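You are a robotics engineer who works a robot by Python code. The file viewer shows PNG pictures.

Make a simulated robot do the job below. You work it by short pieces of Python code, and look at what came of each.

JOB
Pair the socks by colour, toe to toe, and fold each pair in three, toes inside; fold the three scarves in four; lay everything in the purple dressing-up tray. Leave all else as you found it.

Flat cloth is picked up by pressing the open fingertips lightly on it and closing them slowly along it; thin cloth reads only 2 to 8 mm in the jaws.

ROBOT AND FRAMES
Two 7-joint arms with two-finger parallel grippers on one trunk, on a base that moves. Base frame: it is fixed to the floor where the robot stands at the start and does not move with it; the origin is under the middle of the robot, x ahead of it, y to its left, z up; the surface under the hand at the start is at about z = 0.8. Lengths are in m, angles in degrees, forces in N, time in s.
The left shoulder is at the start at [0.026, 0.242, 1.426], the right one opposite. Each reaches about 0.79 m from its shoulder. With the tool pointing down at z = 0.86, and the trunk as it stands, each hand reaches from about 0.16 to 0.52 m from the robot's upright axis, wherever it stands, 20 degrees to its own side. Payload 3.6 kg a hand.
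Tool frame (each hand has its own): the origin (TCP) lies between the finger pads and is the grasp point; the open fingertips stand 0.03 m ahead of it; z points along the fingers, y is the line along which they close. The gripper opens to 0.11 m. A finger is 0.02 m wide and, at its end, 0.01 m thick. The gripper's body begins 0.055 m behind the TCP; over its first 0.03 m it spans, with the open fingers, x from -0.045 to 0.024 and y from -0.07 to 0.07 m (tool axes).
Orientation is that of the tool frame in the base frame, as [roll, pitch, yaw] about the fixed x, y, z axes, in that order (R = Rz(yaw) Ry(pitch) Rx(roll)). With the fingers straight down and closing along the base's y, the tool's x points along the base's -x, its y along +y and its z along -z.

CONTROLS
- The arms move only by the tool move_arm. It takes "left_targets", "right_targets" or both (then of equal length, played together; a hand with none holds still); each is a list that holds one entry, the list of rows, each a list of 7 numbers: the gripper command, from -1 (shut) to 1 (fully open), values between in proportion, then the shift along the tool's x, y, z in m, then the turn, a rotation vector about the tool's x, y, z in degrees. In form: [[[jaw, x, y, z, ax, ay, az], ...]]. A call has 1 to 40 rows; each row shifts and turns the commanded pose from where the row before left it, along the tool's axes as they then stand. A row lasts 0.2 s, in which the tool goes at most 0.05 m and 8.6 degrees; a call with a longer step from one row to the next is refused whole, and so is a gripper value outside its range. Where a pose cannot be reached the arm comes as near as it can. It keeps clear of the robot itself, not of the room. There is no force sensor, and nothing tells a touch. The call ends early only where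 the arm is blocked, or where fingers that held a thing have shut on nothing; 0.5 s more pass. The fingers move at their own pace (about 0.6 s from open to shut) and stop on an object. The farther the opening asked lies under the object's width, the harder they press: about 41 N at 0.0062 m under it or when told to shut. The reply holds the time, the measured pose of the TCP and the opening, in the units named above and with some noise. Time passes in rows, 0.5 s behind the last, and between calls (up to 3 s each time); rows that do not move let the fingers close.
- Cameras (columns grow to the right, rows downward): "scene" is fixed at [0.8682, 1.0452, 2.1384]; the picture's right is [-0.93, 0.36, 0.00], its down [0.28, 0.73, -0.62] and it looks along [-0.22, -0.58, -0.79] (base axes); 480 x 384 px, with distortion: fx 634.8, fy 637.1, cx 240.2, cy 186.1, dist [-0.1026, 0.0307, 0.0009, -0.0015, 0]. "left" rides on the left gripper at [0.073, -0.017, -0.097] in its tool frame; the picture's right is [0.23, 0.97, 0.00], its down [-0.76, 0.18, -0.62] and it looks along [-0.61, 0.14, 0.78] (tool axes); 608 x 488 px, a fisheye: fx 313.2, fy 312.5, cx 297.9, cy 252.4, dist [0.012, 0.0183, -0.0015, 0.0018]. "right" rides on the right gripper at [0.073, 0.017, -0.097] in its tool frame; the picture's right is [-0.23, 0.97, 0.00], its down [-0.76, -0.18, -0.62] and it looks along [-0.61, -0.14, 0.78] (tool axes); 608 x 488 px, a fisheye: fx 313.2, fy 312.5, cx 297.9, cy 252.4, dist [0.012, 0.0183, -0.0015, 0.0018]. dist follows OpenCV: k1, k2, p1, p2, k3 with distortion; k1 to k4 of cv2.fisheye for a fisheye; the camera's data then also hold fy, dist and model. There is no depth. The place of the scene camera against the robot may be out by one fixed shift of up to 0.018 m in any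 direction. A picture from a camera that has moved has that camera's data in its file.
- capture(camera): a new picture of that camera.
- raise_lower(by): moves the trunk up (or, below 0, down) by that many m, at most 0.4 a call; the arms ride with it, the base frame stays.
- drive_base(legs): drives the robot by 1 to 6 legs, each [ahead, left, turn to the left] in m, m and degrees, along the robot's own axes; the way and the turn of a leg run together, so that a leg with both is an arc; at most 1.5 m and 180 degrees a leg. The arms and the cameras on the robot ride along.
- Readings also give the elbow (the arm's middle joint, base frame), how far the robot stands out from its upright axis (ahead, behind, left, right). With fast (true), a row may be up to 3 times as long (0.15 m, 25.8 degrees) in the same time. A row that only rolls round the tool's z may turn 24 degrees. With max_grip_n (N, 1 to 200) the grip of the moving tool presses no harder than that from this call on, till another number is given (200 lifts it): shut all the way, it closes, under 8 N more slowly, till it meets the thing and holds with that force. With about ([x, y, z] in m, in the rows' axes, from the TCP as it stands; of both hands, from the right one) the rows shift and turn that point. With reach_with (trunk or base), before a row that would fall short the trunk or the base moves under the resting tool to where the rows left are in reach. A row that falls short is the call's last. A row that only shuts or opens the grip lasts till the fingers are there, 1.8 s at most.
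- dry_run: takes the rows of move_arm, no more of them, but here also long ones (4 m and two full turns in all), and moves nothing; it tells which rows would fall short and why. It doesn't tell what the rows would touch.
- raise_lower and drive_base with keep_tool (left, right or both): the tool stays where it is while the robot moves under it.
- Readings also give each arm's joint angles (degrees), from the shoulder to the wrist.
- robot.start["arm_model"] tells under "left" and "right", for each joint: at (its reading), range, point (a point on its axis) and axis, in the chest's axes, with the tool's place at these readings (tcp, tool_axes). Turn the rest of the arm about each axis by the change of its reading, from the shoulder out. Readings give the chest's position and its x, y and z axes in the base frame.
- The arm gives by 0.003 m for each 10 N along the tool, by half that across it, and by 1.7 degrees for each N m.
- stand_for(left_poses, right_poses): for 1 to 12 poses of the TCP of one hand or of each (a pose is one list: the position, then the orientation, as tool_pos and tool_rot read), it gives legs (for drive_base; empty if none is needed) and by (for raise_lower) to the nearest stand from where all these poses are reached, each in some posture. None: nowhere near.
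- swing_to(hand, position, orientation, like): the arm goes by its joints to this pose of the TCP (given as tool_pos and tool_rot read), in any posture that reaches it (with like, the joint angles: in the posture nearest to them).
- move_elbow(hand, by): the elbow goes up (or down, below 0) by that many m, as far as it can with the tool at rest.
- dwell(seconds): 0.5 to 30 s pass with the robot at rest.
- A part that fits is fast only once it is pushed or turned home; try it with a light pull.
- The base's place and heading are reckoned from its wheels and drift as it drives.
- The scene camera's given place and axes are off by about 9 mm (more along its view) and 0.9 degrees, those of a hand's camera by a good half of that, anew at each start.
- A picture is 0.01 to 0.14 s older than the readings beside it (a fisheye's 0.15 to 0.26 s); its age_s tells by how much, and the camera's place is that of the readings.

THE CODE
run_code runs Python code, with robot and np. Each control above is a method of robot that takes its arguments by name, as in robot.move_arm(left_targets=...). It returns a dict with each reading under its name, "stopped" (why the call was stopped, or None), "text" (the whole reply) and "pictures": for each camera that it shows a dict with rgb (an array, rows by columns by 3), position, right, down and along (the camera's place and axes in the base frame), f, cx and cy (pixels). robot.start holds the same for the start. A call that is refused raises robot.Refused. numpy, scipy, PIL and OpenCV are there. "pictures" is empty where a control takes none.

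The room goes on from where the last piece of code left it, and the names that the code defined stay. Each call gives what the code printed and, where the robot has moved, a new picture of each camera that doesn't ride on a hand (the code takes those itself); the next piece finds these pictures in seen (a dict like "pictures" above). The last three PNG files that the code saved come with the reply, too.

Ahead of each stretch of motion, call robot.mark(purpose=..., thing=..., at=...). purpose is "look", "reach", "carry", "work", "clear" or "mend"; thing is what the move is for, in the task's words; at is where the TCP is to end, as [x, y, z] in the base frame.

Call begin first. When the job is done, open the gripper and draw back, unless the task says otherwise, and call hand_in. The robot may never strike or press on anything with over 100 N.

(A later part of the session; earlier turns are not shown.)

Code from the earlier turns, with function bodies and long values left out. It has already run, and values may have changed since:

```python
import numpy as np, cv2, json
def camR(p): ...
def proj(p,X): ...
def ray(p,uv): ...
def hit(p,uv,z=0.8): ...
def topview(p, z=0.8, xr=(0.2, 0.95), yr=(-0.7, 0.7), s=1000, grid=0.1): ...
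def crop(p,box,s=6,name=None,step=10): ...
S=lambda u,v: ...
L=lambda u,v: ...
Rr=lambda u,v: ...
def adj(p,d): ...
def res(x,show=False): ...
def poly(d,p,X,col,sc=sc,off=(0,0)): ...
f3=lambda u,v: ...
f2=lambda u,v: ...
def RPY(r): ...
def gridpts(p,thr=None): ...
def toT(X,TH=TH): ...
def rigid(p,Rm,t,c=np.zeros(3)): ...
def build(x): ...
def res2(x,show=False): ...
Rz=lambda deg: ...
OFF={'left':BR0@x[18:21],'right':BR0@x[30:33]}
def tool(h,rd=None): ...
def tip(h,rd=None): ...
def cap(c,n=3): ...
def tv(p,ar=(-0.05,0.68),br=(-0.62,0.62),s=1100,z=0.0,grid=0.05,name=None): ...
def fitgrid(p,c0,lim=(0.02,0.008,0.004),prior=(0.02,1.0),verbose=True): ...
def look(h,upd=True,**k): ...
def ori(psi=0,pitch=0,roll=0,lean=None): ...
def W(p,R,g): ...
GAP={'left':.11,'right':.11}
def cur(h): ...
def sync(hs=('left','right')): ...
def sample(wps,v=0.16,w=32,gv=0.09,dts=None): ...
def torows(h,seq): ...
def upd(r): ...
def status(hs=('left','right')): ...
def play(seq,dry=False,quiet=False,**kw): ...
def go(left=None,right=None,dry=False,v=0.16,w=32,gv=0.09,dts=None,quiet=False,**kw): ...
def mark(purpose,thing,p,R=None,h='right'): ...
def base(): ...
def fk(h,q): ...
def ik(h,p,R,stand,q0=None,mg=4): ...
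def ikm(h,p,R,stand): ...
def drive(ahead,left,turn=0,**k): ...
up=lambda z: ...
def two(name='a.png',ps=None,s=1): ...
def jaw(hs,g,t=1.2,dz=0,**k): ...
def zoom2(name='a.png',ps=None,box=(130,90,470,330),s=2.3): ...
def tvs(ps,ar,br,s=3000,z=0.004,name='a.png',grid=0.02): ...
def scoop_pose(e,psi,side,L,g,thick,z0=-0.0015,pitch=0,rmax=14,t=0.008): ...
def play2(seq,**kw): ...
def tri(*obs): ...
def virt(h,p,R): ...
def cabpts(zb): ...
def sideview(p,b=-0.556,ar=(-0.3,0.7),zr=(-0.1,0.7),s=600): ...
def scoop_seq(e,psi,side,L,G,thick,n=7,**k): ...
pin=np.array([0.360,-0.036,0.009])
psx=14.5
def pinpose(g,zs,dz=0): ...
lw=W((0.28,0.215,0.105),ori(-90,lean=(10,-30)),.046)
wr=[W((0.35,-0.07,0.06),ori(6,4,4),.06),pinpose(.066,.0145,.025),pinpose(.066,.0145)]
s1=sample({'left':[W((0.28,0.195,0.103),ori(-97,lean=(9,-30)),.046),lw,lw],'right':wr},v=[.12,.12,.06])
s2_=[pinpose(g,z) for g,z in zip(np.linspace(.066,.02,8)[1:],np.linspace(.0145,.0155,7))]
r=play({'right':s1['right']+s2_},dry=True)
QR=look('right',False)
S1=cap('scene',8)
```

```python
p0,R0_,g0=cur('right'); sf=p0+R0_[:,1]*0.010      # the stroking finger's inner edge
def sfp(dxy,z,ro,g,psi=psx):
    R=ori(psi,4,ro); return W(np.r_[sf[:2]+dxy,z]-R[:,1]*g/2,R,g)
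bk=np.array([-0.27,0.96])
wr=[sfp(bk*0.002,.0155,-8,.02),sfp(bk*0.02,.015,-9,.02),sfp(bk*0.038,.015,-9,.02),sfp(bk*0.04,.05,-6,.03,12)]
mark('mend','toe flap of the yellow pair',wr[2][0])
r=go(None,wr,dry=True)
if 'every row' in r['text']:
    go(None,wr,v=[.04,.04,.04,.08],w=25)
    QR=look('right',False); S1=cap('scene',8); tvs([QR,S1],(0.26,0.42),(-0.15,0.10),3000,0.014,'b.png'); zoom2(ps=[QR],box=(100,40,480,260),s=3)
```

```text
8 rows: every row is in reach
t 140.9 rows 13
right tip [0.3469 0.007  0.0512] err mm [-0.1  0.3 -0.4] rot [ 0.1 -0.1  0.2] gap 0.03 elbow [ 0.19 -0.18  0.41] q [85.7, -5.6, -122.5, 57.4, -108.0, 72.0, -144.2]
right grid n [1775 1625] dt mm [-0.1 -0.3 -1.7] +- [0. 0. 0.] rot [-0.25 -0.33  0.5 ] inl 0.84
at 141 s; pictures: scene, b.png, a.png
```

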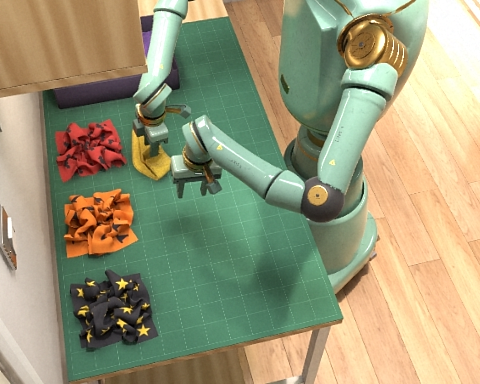

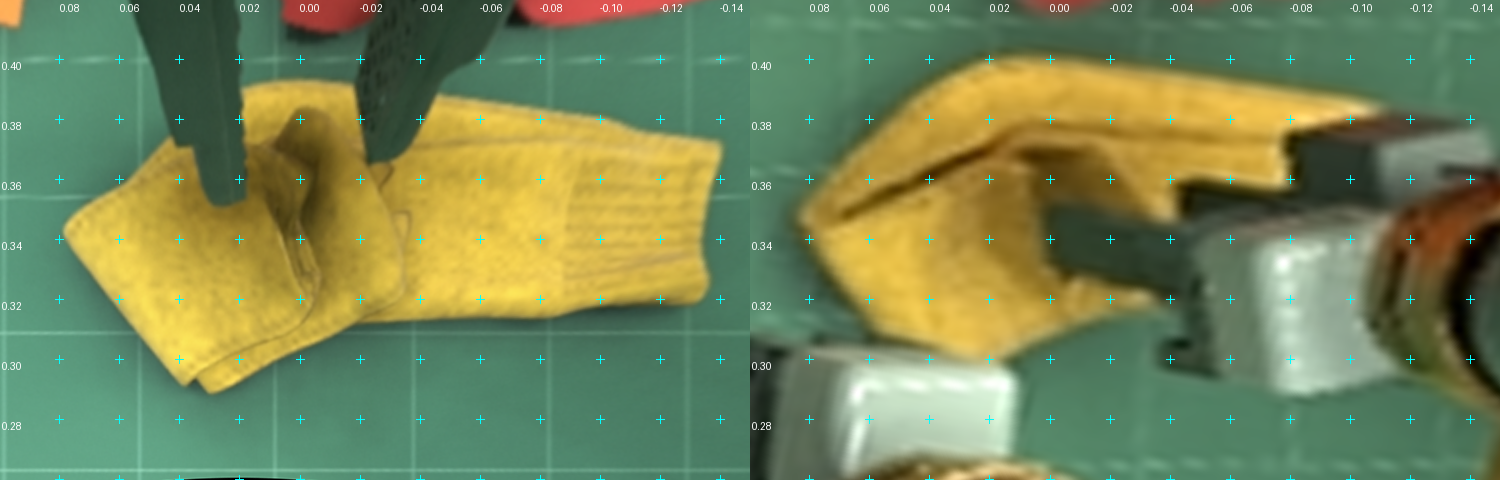

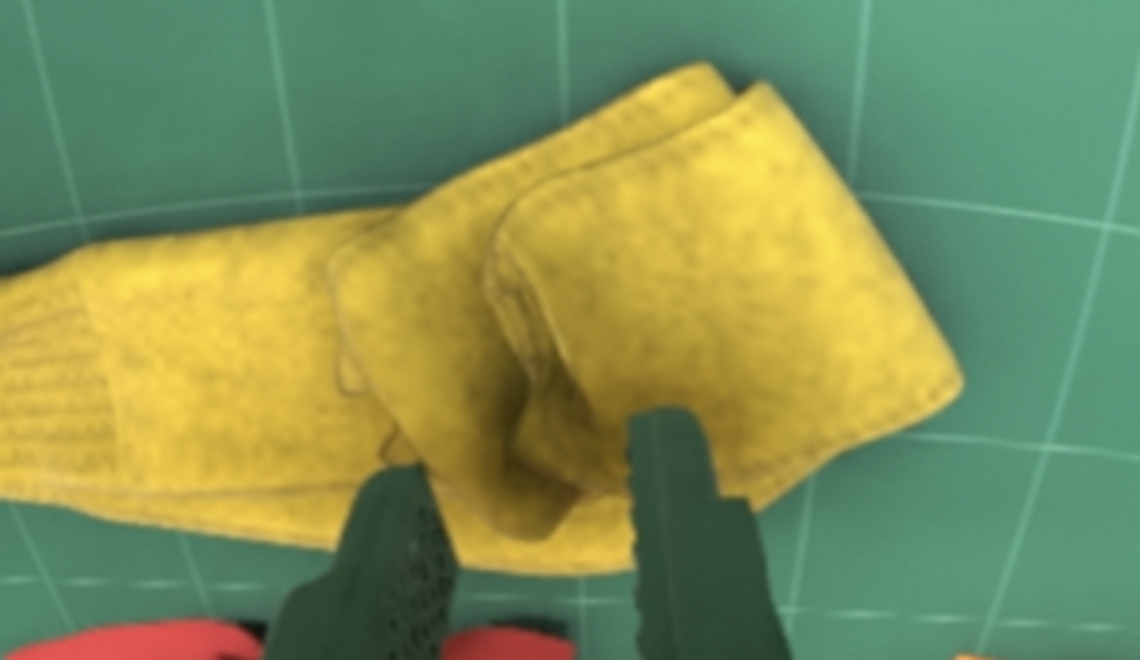

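```python
sync(['right'])
e2=(0.349,-0.139); ps2=-3
kw=dict(z0=-0.0005,pitch=3)
w0=scoop_pose(e2,ps2,1,0.039,0.055,0.005,**kw)
mark('reach','cuffs of the yellow pair',w0[0],w0[1])
s1=sample({'right':[W((0.348,-0.07,0.058),ori(4,3,0),.045),W(w0[0]+up(.025),w0[1],.055),w0]},v=[.14,.12,.05])
sq2=scoop_seq(e2,ps2,1,0.039,0.055,0.005,n=8,rmax=13,**kw)
r=play({'right':s1['right']+sq2},dry=True)
if 'every row' in r['text']:
    play(s1); mark('work','cuffs of the yellow pair',sq2[-1][0],sq2[-1][1]); play2({'right':sq2})
    QR=cap('right'); zoom2(ps=[QR],s=3)
```

```text
19 rows: every row is in reach
t 143.4 rows 10
right tip [ 0.3501 -0.1279  0.0057] err mm [ 0.5 -0.4  2.8] rot [ 0.3  0.3 -0.2] gap 0.056 elbow [ 0.18 -0.32  0.39] q [81.0, 19.2, -119.1, 69.3, -106.5, 57.7, -138.3]
t 145.4
right tip [ 0.351  -0.1031  0.0057] err mm [ 0.1 -0.   0.2] rot [0.2 0.3 0.1] gap 0.0051 elbow [ 0.17 -0.33  0.38] q [77.9, 21.4, -114.0, 69.5, -102.4, 52.1, -141.8]
at 145 s; pictures: scene, a.png
```

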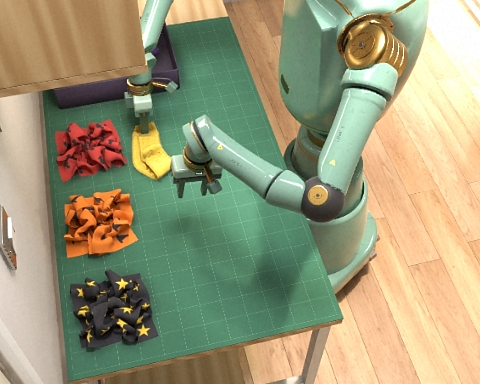

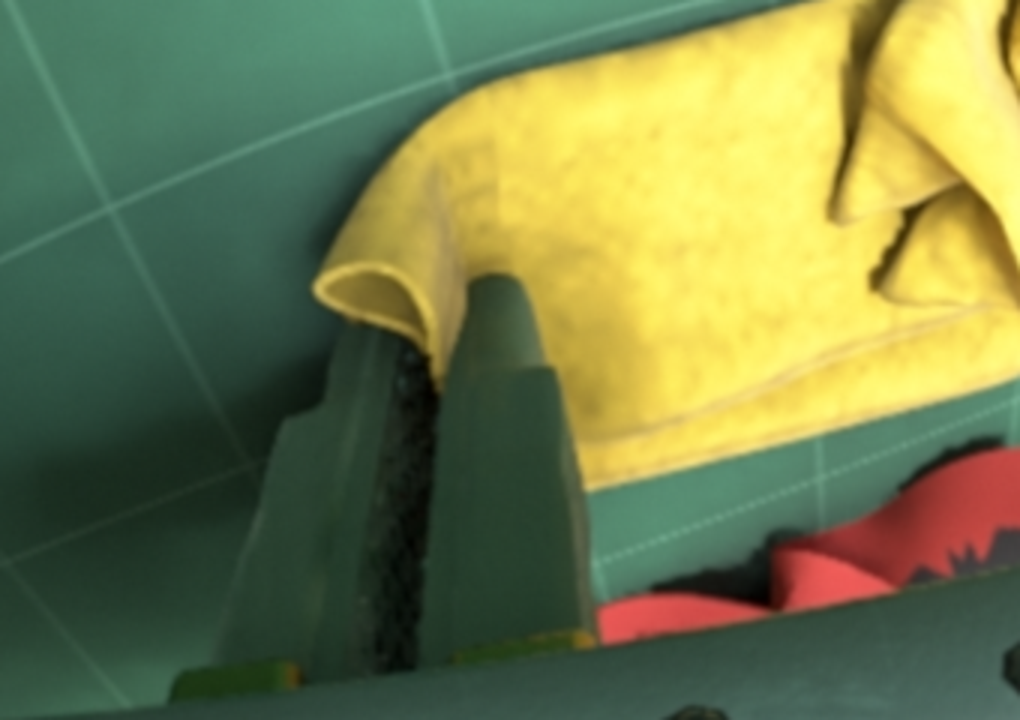

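```python
status(); print(GAP, base())
S1=cap('scene',6); QR=look('right',False); QL=cap('left'); two(s=1.3); crop(S1,(115,95,200,195),9,'b.png')
```

```text
left tip [0.2793 0.2153 0.1044] err mm [-0.7  0.3 -0.6] rot [ 0.5 -0.2 -0.1] gap 0.0464 elbow [0.05 0.45 0.32] q [48.9, 46.5, -60.1, 109.0, 88.3, -102.0, -5.3]
right tip [ 0.351  -0.1031  0.0057] err mm [ 0.1 -0.   0.2] rot [0.2 0.3 0.1] gap 0.0051 elbow [ 0.17 -0.33  0.38] q [77.9, 21.4, -114.0, 69.5, -102.4, 52.1, -141.8]
{'left': 0.046, 'right': 0.0} (array([-0.16332093, -0.00036548]), np.float64(0.7927208846537184))
right grid n [1105 1031] dt mm [ 0.  -2.5  0.1] +- [0. 0. 0.] rot [-0.22 -0.08  0.33] inl 0.85
at 145 s; pictures: a.png, b.png
```

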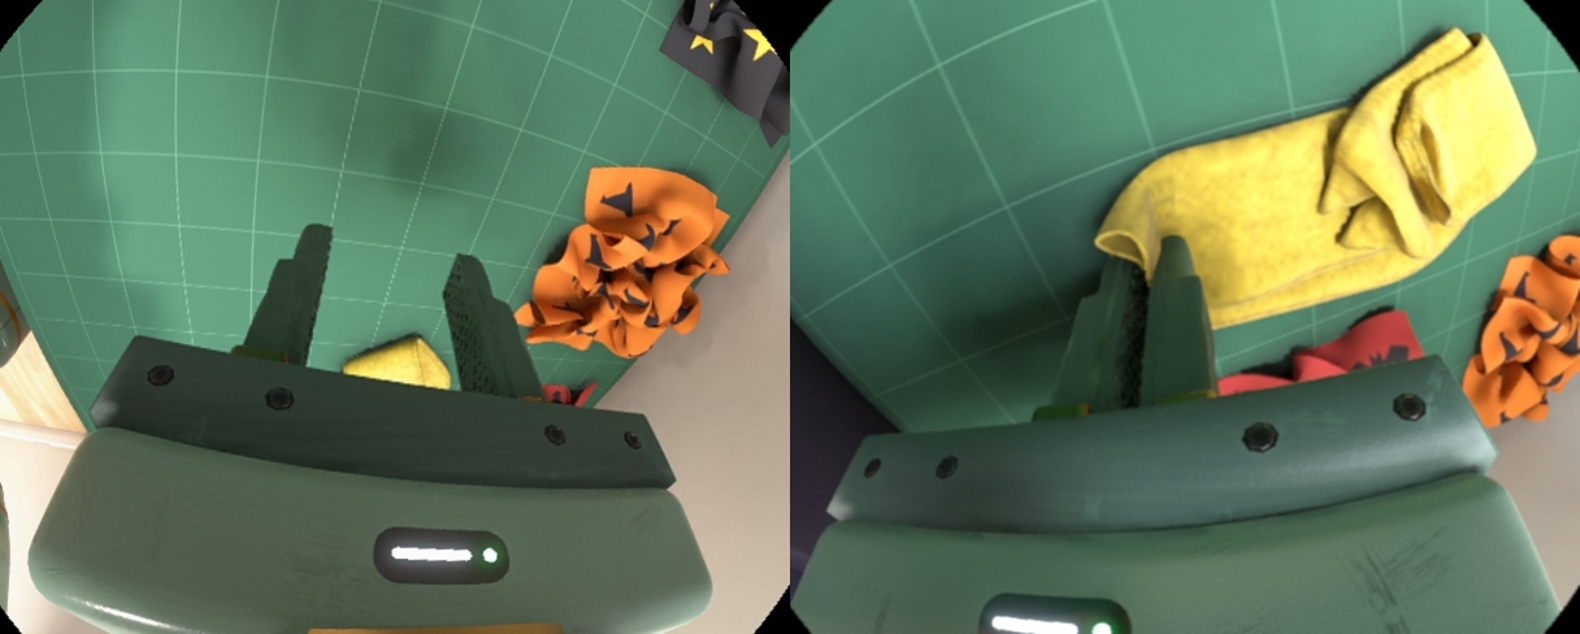

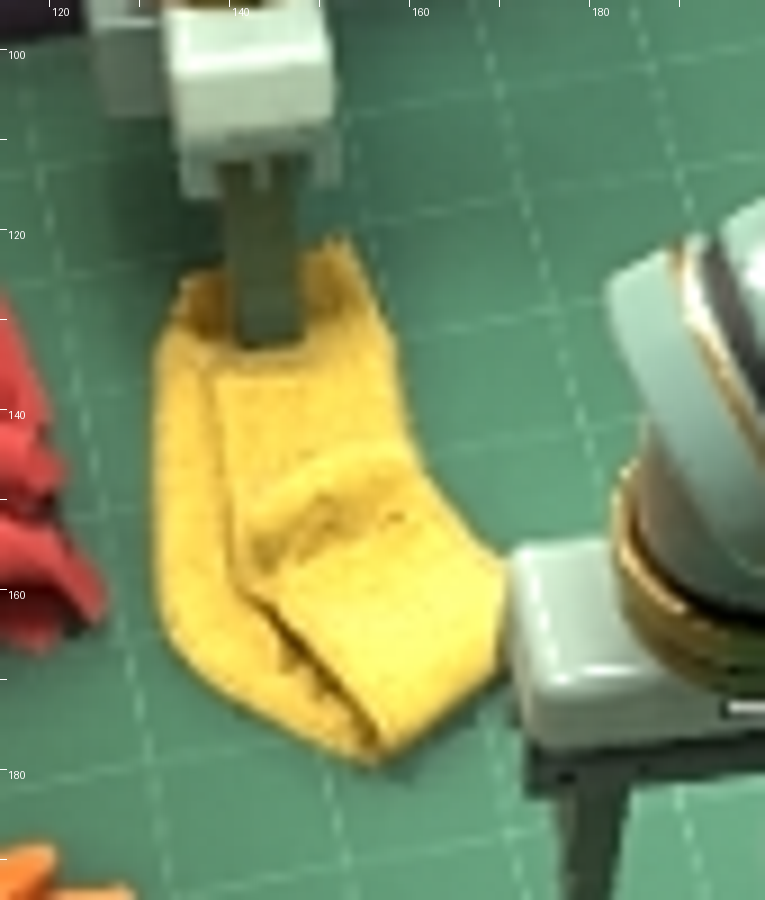

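```python
OFF['right']+=[0,-0.0015,0]
wr=[W((0.351,-0.092,0.036),ori(-1,4,7),0),W((0.348,-0.052,0.061),ori(6,7,-6),0),W((0.342,-0.008,0.040),ori(13,9,-17),0)]
mark('work','fold the cuffs of the yellow pair over the toes',wr[-1][0],wr[-1][1])
d=np.array([-0.26,0.965,0]); c=wr[-1][0]*[1,1,0]
r=go(None,wr+[W(c+d*0.06+up(.028),ori(13,9,3),.046)],dry=True)
if 'every row' in r['text']:
    go(None,wr,v=0.08,w=28)
    QR=look('right',False); QL=cap('left'); two(s=1.3); S1=cap('scene'); tvs([QR,S1],(0.26,0.42),(-0.12,0.10),3300,0.014,'b.png')
```

```text
11 rows: every row is in reach
t 148.0 rows 11
right tip [ 0.3426 -0.0083  0.0399] err mm [ 0.6 -0.3 -0.1] rot [-0.1  0.1 -0.2] gap 0.0051 elbow [ 0.18 -0.17  0.41] q [84.4, -9.3, -126.5, 58.7, -120.1, 77.6, -136.0]
right grid n [1686 1601] dt mm [-0.7  1.2 -0. ] +- [0. 0. 0.] rot [-0.15 -0.2   0.3 ] inl 0.9
at 149 s; pictures: scene, a.png, b.png
```

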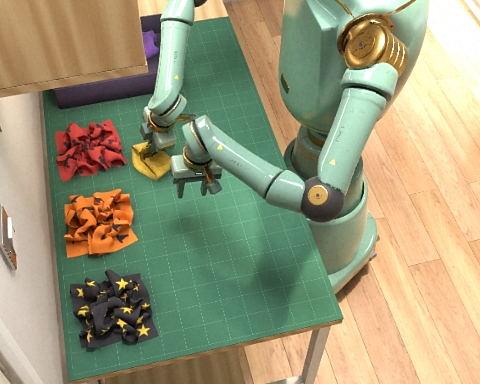

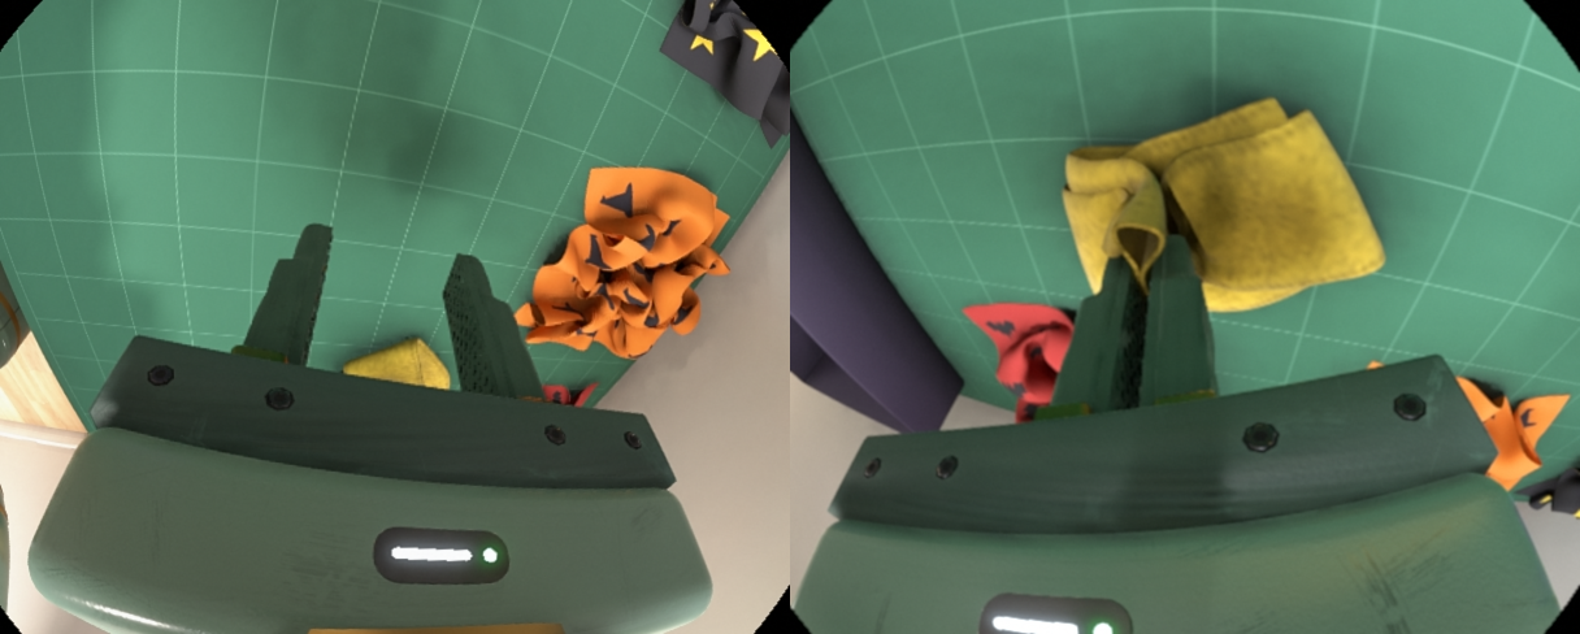

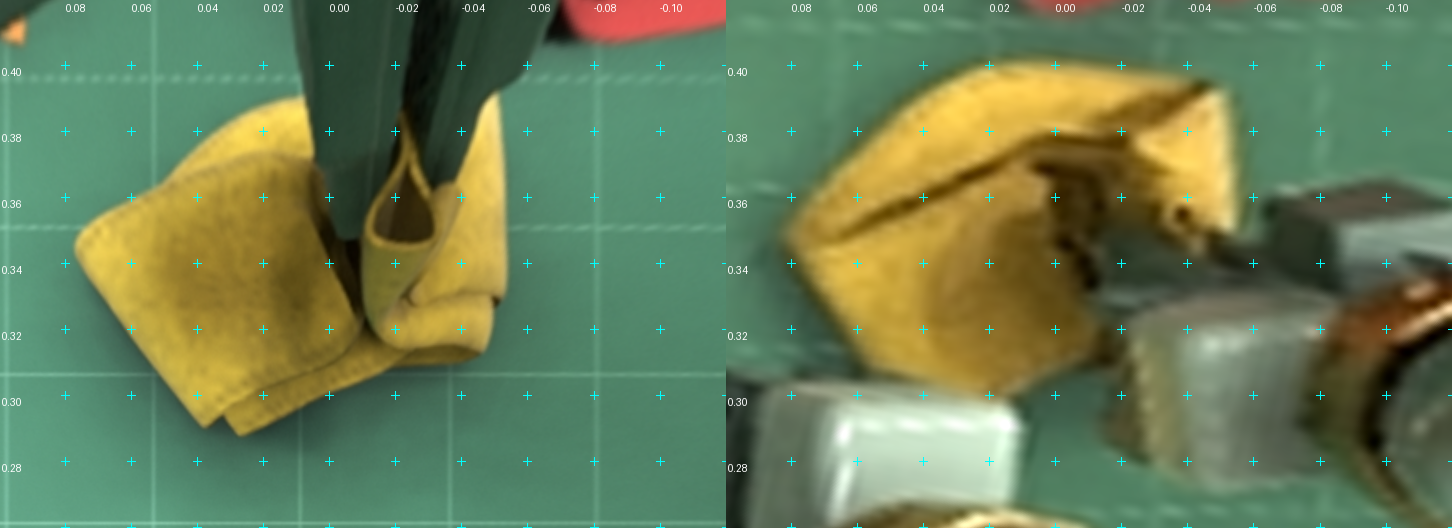

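```python
c=np.array([0.339,0.005,0])
rel=[W(c+up(.031),ori(14,9,-15),0),W(c+d*0.008+up(.035),ori(14,7,-3),.046)]
go(None,rel,v=0.05,w=25,gv=0.06)
QR=look('right',False); zoom2(ps=[QR],box=(130,60,470,300),s=3); S1=cap('scene'); crop(S1,(120,120,190,190),11,'b.png')
```

```text
t 150.7 rows 8
right tip [0.3373 0.0128 0.0342] err mm [ 0.4  0.  -0.8] rot [ 0.1  0.1 -0.1] gap 0.0462 elbow [ 0.19 -0.2   0.4 ] q [82.2, -2.4, -118.9, 62.1, -115.4, 68.1, -140.3]
right grid n [1751 1880] dt mm [-1.2  0.9  0.7] +- [0. 0. 0.] rot [-0.16 -0.3   0.37] inl 0.83
at 151 s; pictures: scene, a.png, b.png
```

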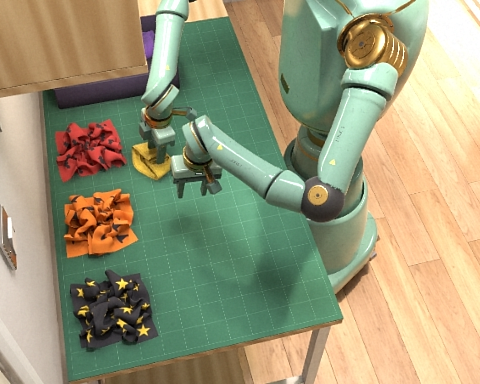

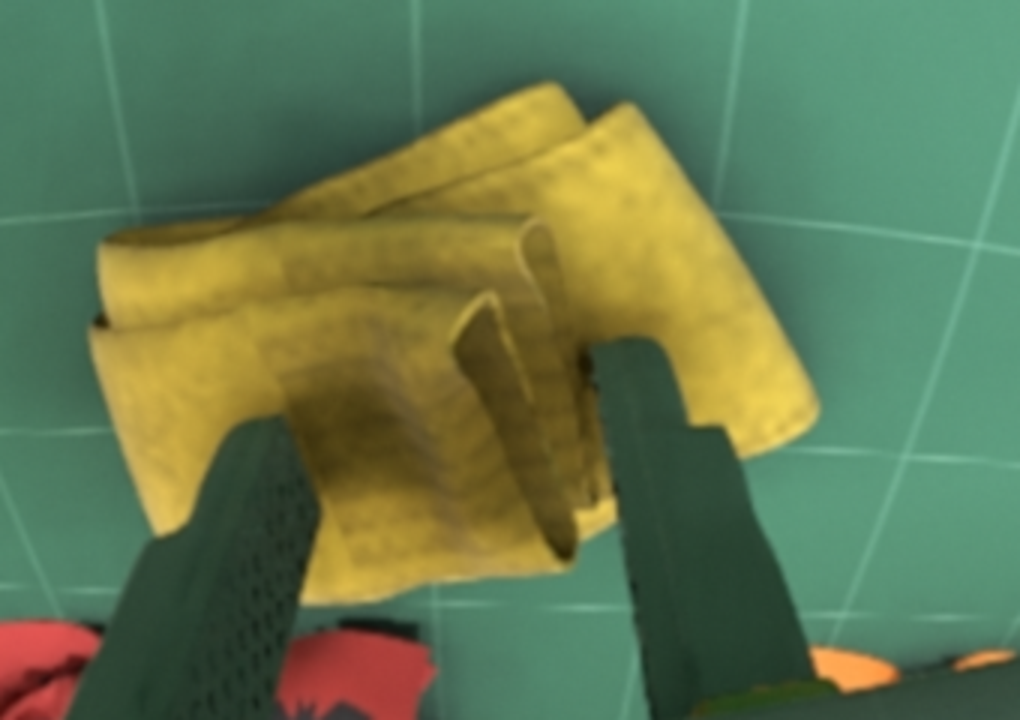

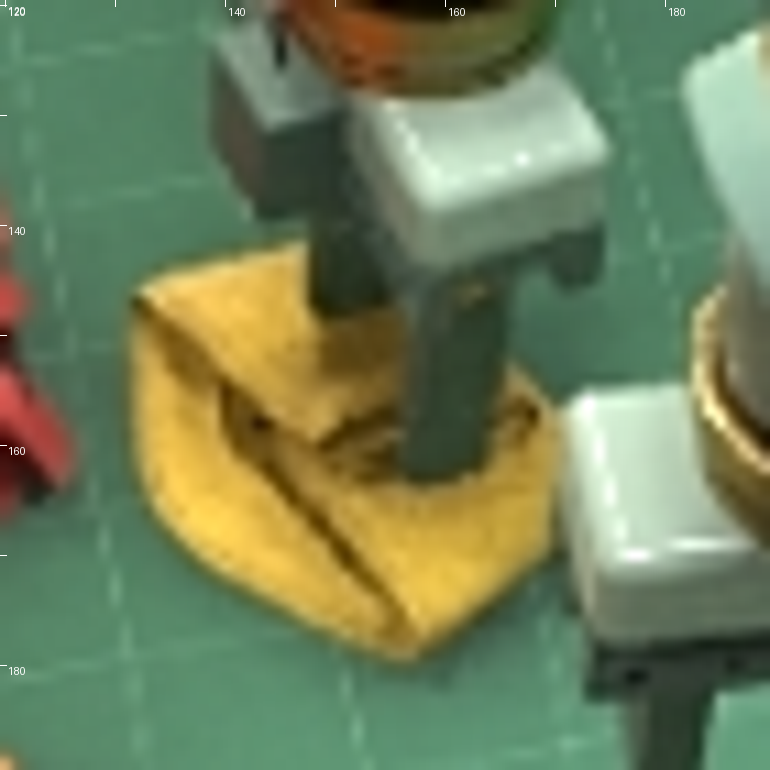

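```python
Rs=ori(14,8,4)
wr=[W(c+d*0.016+up(.031),ori(14,7,1),.046),W(c+d*0.04+up(.029),Rs,.046),W(c+d*0.062+up(.027),Rs,.046),W(c+d*0.058+up(.06),ori(8,6,3),.055),W((0.338,0.025,0.08),ori(-35,lean=(5,0)),.085),W((0.345,0.012,0.065),ori(-72,lean=(3,10)),.11)]
pl0=cur('left'); wl=[pl0,W((0.27,0.225,0.105),ori(-84,lean=(10,-30)),.046),W((0.26,0.24,0.105),ori(-75,lean=(10,-30)),.046),W((0.25,0.255,0.105),ori(-62,lean=(10,-20)),.046),W((0.24,0.26,0.105),ori(-35,lean=(10,-10)),.046),W((0.24,0.26,0.105),ori(-15,lean=(10,0)),.046)]
mark('work','smooth the cuffs of the yellow pair',wr[2][0],Rs)
r=go(wl,wr,dry=True,w=45)
if 'every row' in r['text']:
    go(wl,wr,v=[.05,.06,.06,.09,.12,.12],w=45)
    QR=look('right'); S1=cap('scene',6); tvs([QR,S1],(0.26,0.43),(-0.08,0.11),3800,0.015,'b.png'); zoom2(ps=[QR],box=(130,30,470,290),s=3)
```

```text
18 rows: every row is in reach
t 155.5 rows 22
left tip [0.239  0.2605 0.1049] err mm [-1.   0.5 -0.1] rot [ 0.1  0.2 -0.2] gap 0.0464 elbow [0.02 0.49 0.33] q [43.9, 55.5, -59.4, 119.3, 84.6, -103.1, 73.1]
right tip [0.3461 0.0119 0.0647] err mm [ 1.1 -0.1 -0.3] rot [ 0.2  0.  -0. ] gap 0.11 elbow [ 0.19 -0.21  0.39] q [80.6, 0.5, -107.4, 60.0, -118.4, 78.4, -66.3]
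right grid n [1870 1588] dt mm [0.4 1.9 0.6] +- [0. 0. 0.] rot [ 0.35 -0.01  0.63] inl 0.83
at 155 s; pictures: scene, b.png, a.png
```

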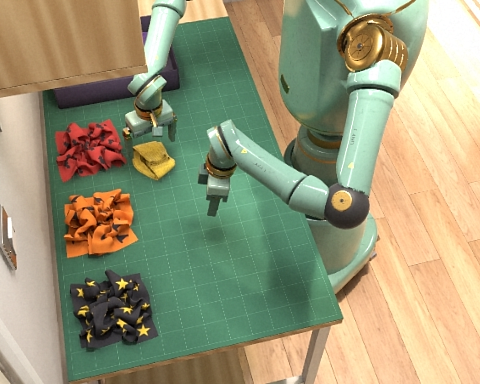

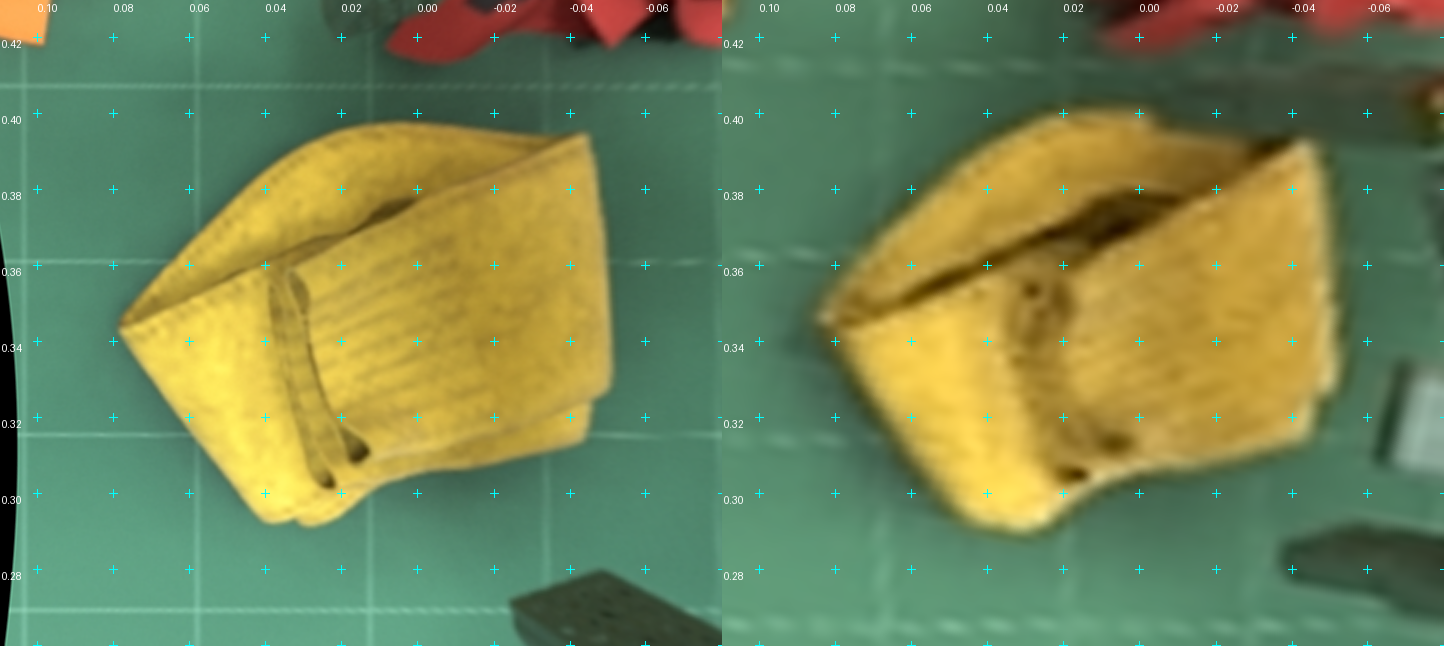

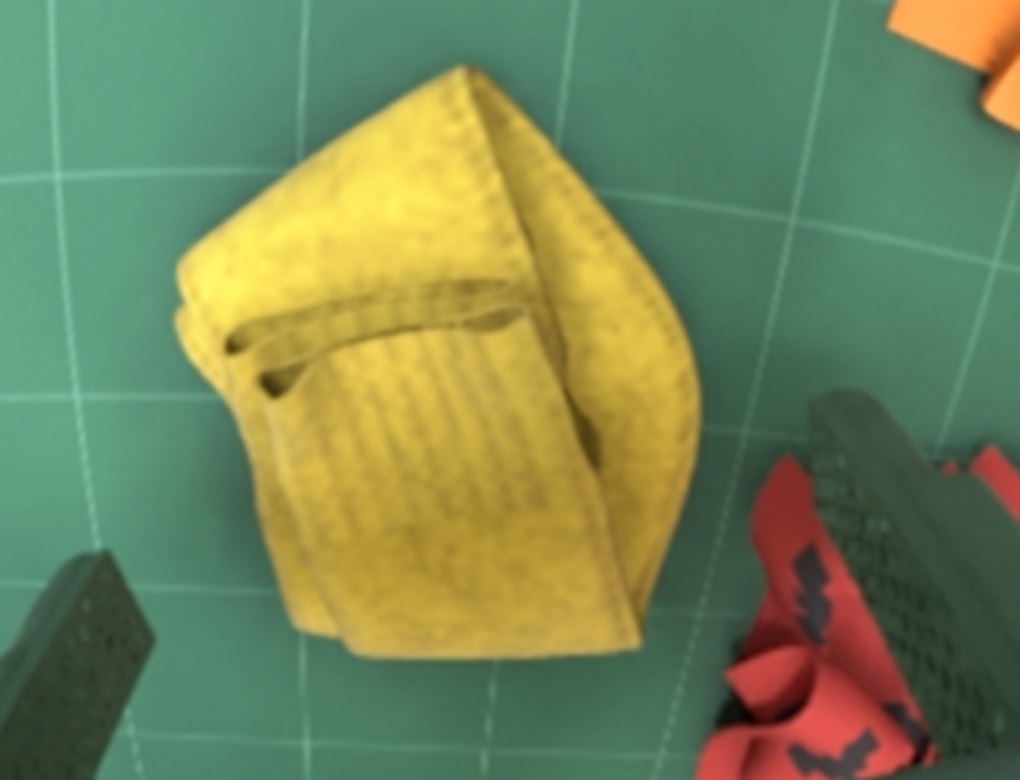

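```python
sync(['right']); Rg=ori(-71,0,0); pg=np.array([0.350,0.006,0.0015])
mark('reach','folded yellow pair',pg,Rg)
go(None,[W(pg+up(.03),Rg,.11),W(pg,Rg,.11)],v=[.1,.06])
mark('carry','folded yellow pair to the tray',pg+up(.05),Rg)
play2({'right':[W(pg+[-0.0006*i,0,.0001*i],Rg,g) for i,g in enumerate(np.linspace(.11,.03,8)[1:],1)]})
QR=cap('right'); zoom2('b.png',ps=[QR],box=(130,70,470,330),s=3)
go(None,[W(pg+[-0.008,-0.008,.05],Rg,.026)],v=0.07)
QR=cap('right'); zoom2(ps=[QR],box=(130,70,470,330),s=3); S1=cap('scene'); crop(S1,(120,110,190,190),10,'c.png')
```

```text
t 157.0 rows 6
right tip [0.3497 0.0058 0.0027] err mm [-0.3 -0.2  1.2] rot [0. 0. 0.] gap 0.1098 elbow [ 0.17 -0.18  0.35] q [72.2, -5.7, -107.9, 41.3, -114.9, 74.7, -77.9]
t 160.7
right tip [0.3452 0.006  0.0024] err mm [-0.6 -0.   0.2] rot [ 0.1  0.1 -0.4] gap 0.0283 elbow [ 0.17 -0.18  0.35] q [72.5, -4.9, -108.2, 43.5, -115.3, 74.6, -76.6]
t 162.4 rows 6
right tip [ 0.3407 -0.0022  0.0523] err mm [-1.3 -0.2  0.8] rot [-0. -0.  0.] gap 0.0245 elbow [ 0.19 -0.22  0.39] q [79.6, 1.6, -108.3, 58.9, -116.0, 78.5, -70.2]
at 162 s; pictures: scene, b.png, a.png, c.png
```

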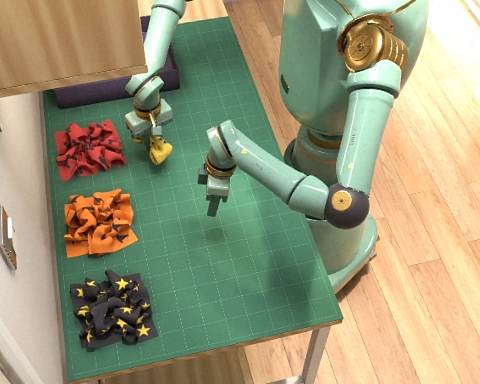

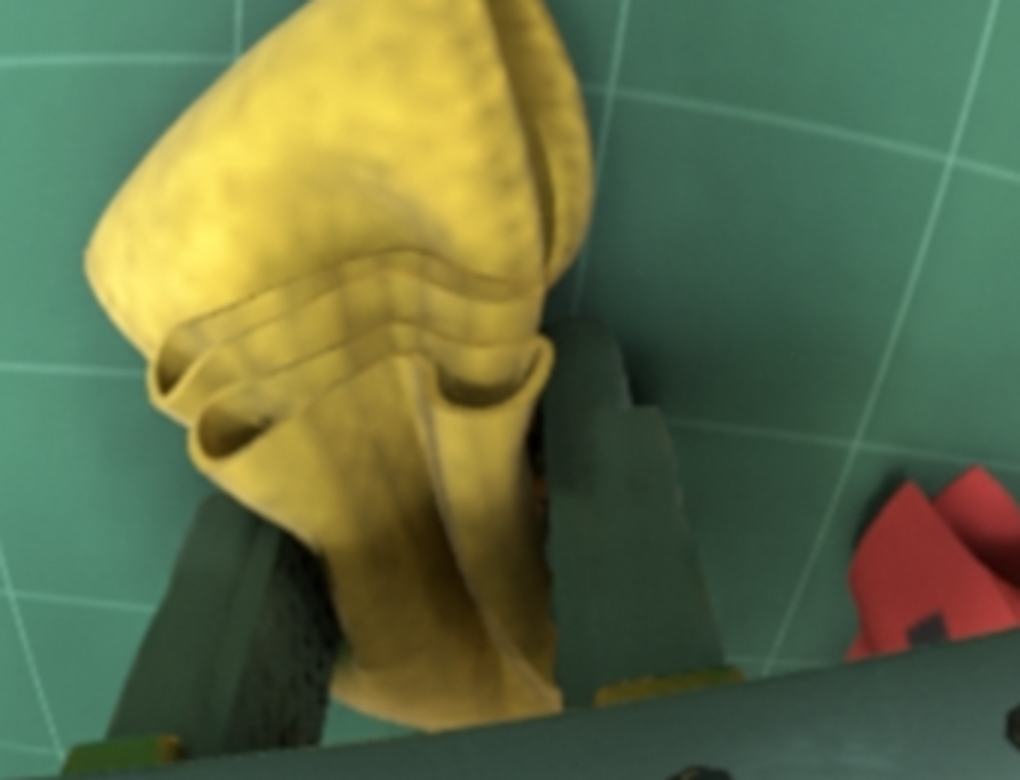

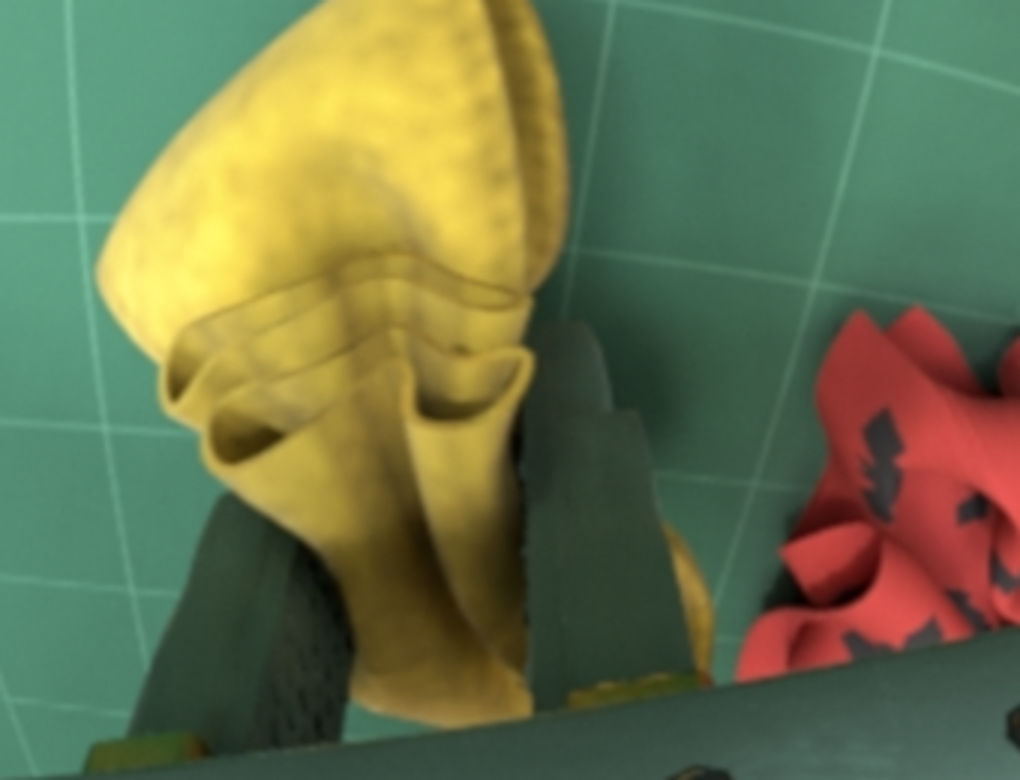

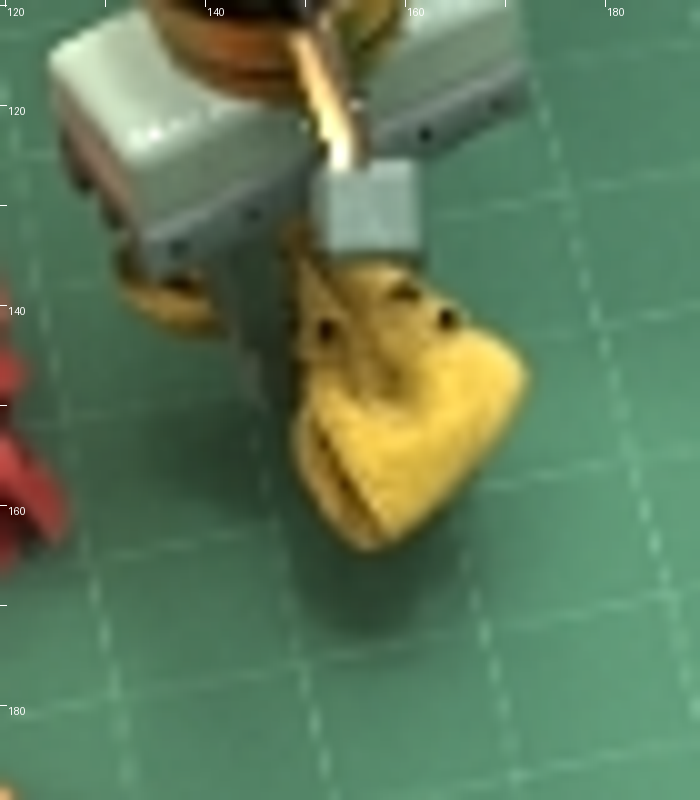

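```python
Rp=ori(2,0); pp=np.array([0.308,-0.321,0.0105])
mark('carry','folded yellow pair into the tray',pp,Rp)
wr=[W((0.33,-0.08,0.105),ori(-55),.025),W((0.315,-0.22,0.128),ori(-22),.025),W((0.309,-0.315,0.10),ori(0),.025),W(pp+up(.025),Rp,.025),W(pp,Rp,.025)]
r=go(None,wr,dry=True)
if 'every row' in r['text']:
    go(None,wr,v=[.14,.18,.15,.1,.05],w=38)
    mark('clear','folded yellow pair',pp+up(.1),Rp)
    go(None,[W(pp+up(.002),Rp,.05),W(pp+up(.006),Rp,.074),W(pp+[0,0,.105],Rp,.074)],dts=[.6,.4,1.0])
    QR=cap('right'); two(ps=[QR],s=1.8); S1=cap('scene',6); crop(S1,(120,10,200,100),10,'b.png')
```

```text
17 rows: every row is in reach
t 166.6 rows 19
right tip [ 0.3073 -0.3214  0.0108] err mm [-0.7 -0.4  0.3] rot [ 0.1 -0.1 -0.1] gap 0.0245 elbow [ 0.12 -0.44  0.41] q [82.4, 45.2, -120.1, 81.2, -109.9, 59.1, -157.5]
t 174.0 rows 10
right tip [ 0.3075 -0.3213  0.116 ] err mm [-0.5 -0.3  0.5] rot [-0.  -0.2 -0.1] gap 0.0737 elbow [ 0.1  -0.47  0.47] q [97.3, 52.4, -120.9, 94.6, -110.6, 72.0, -159.6]
at 174 s; pictures: scene, a.png, b.png
```

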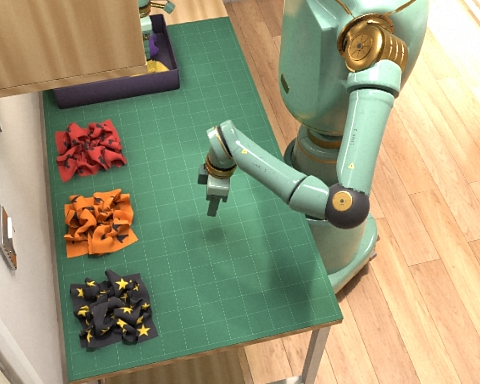

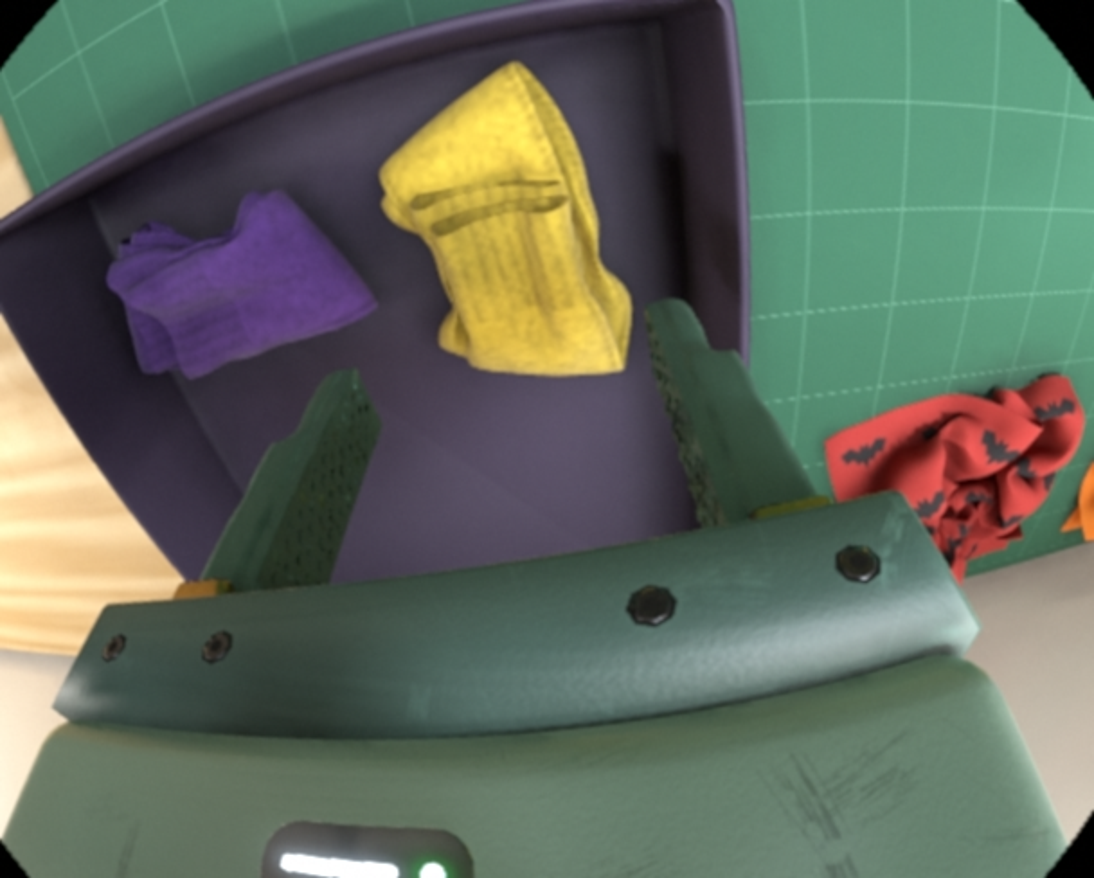

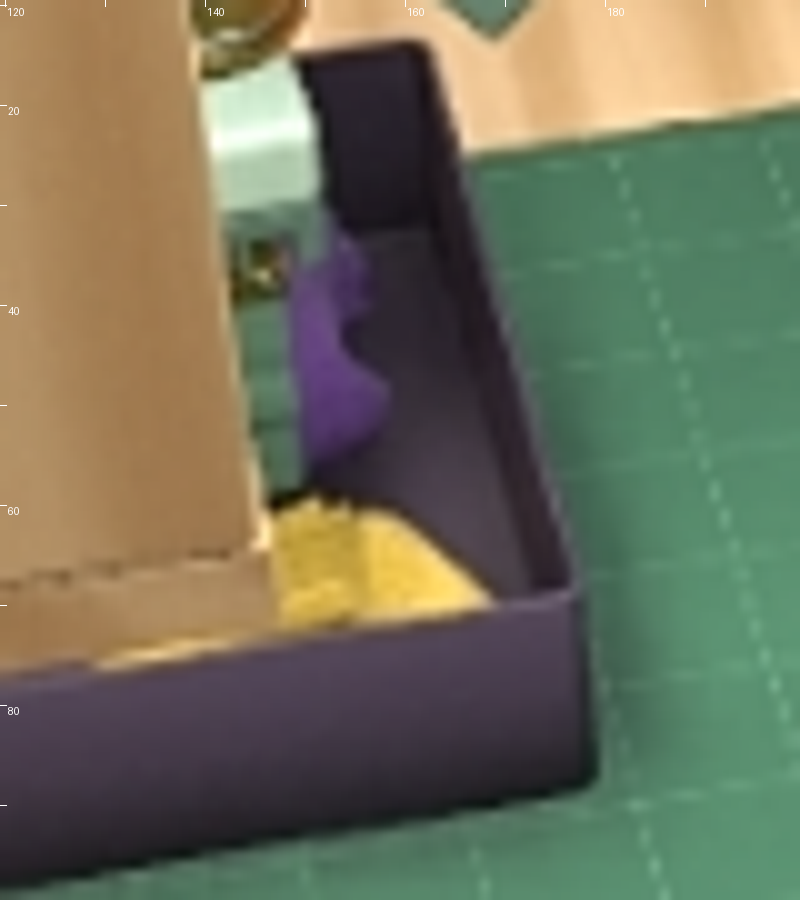

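```python
S1=cap('scene',8); QR=look('right',False); QL=look('left',False)
crop(S1,(45,110,135,190),12,'a.png',5); crop(QR,(440,190,608,330),7,'b.png'); tvs([S1],(0.39,0.63),(-0.21,0.04),4000,0.002,'c.png')
```

```text
right grid n [ 813 1013] dt mm [ 0.7 -1.  -5.4] +- [0.1 0.1 0.1] rot [-0.23 -0.31  0.27] inl 0.96
left grid n [2456 2932] dt mm [-2.4 -1.2 -0.8] +- [0. 0. 0.] rot [ 0.11 -0.12  0.17] inl 0.94
at 174 s; pictures: a.png, b.png, c.png
```

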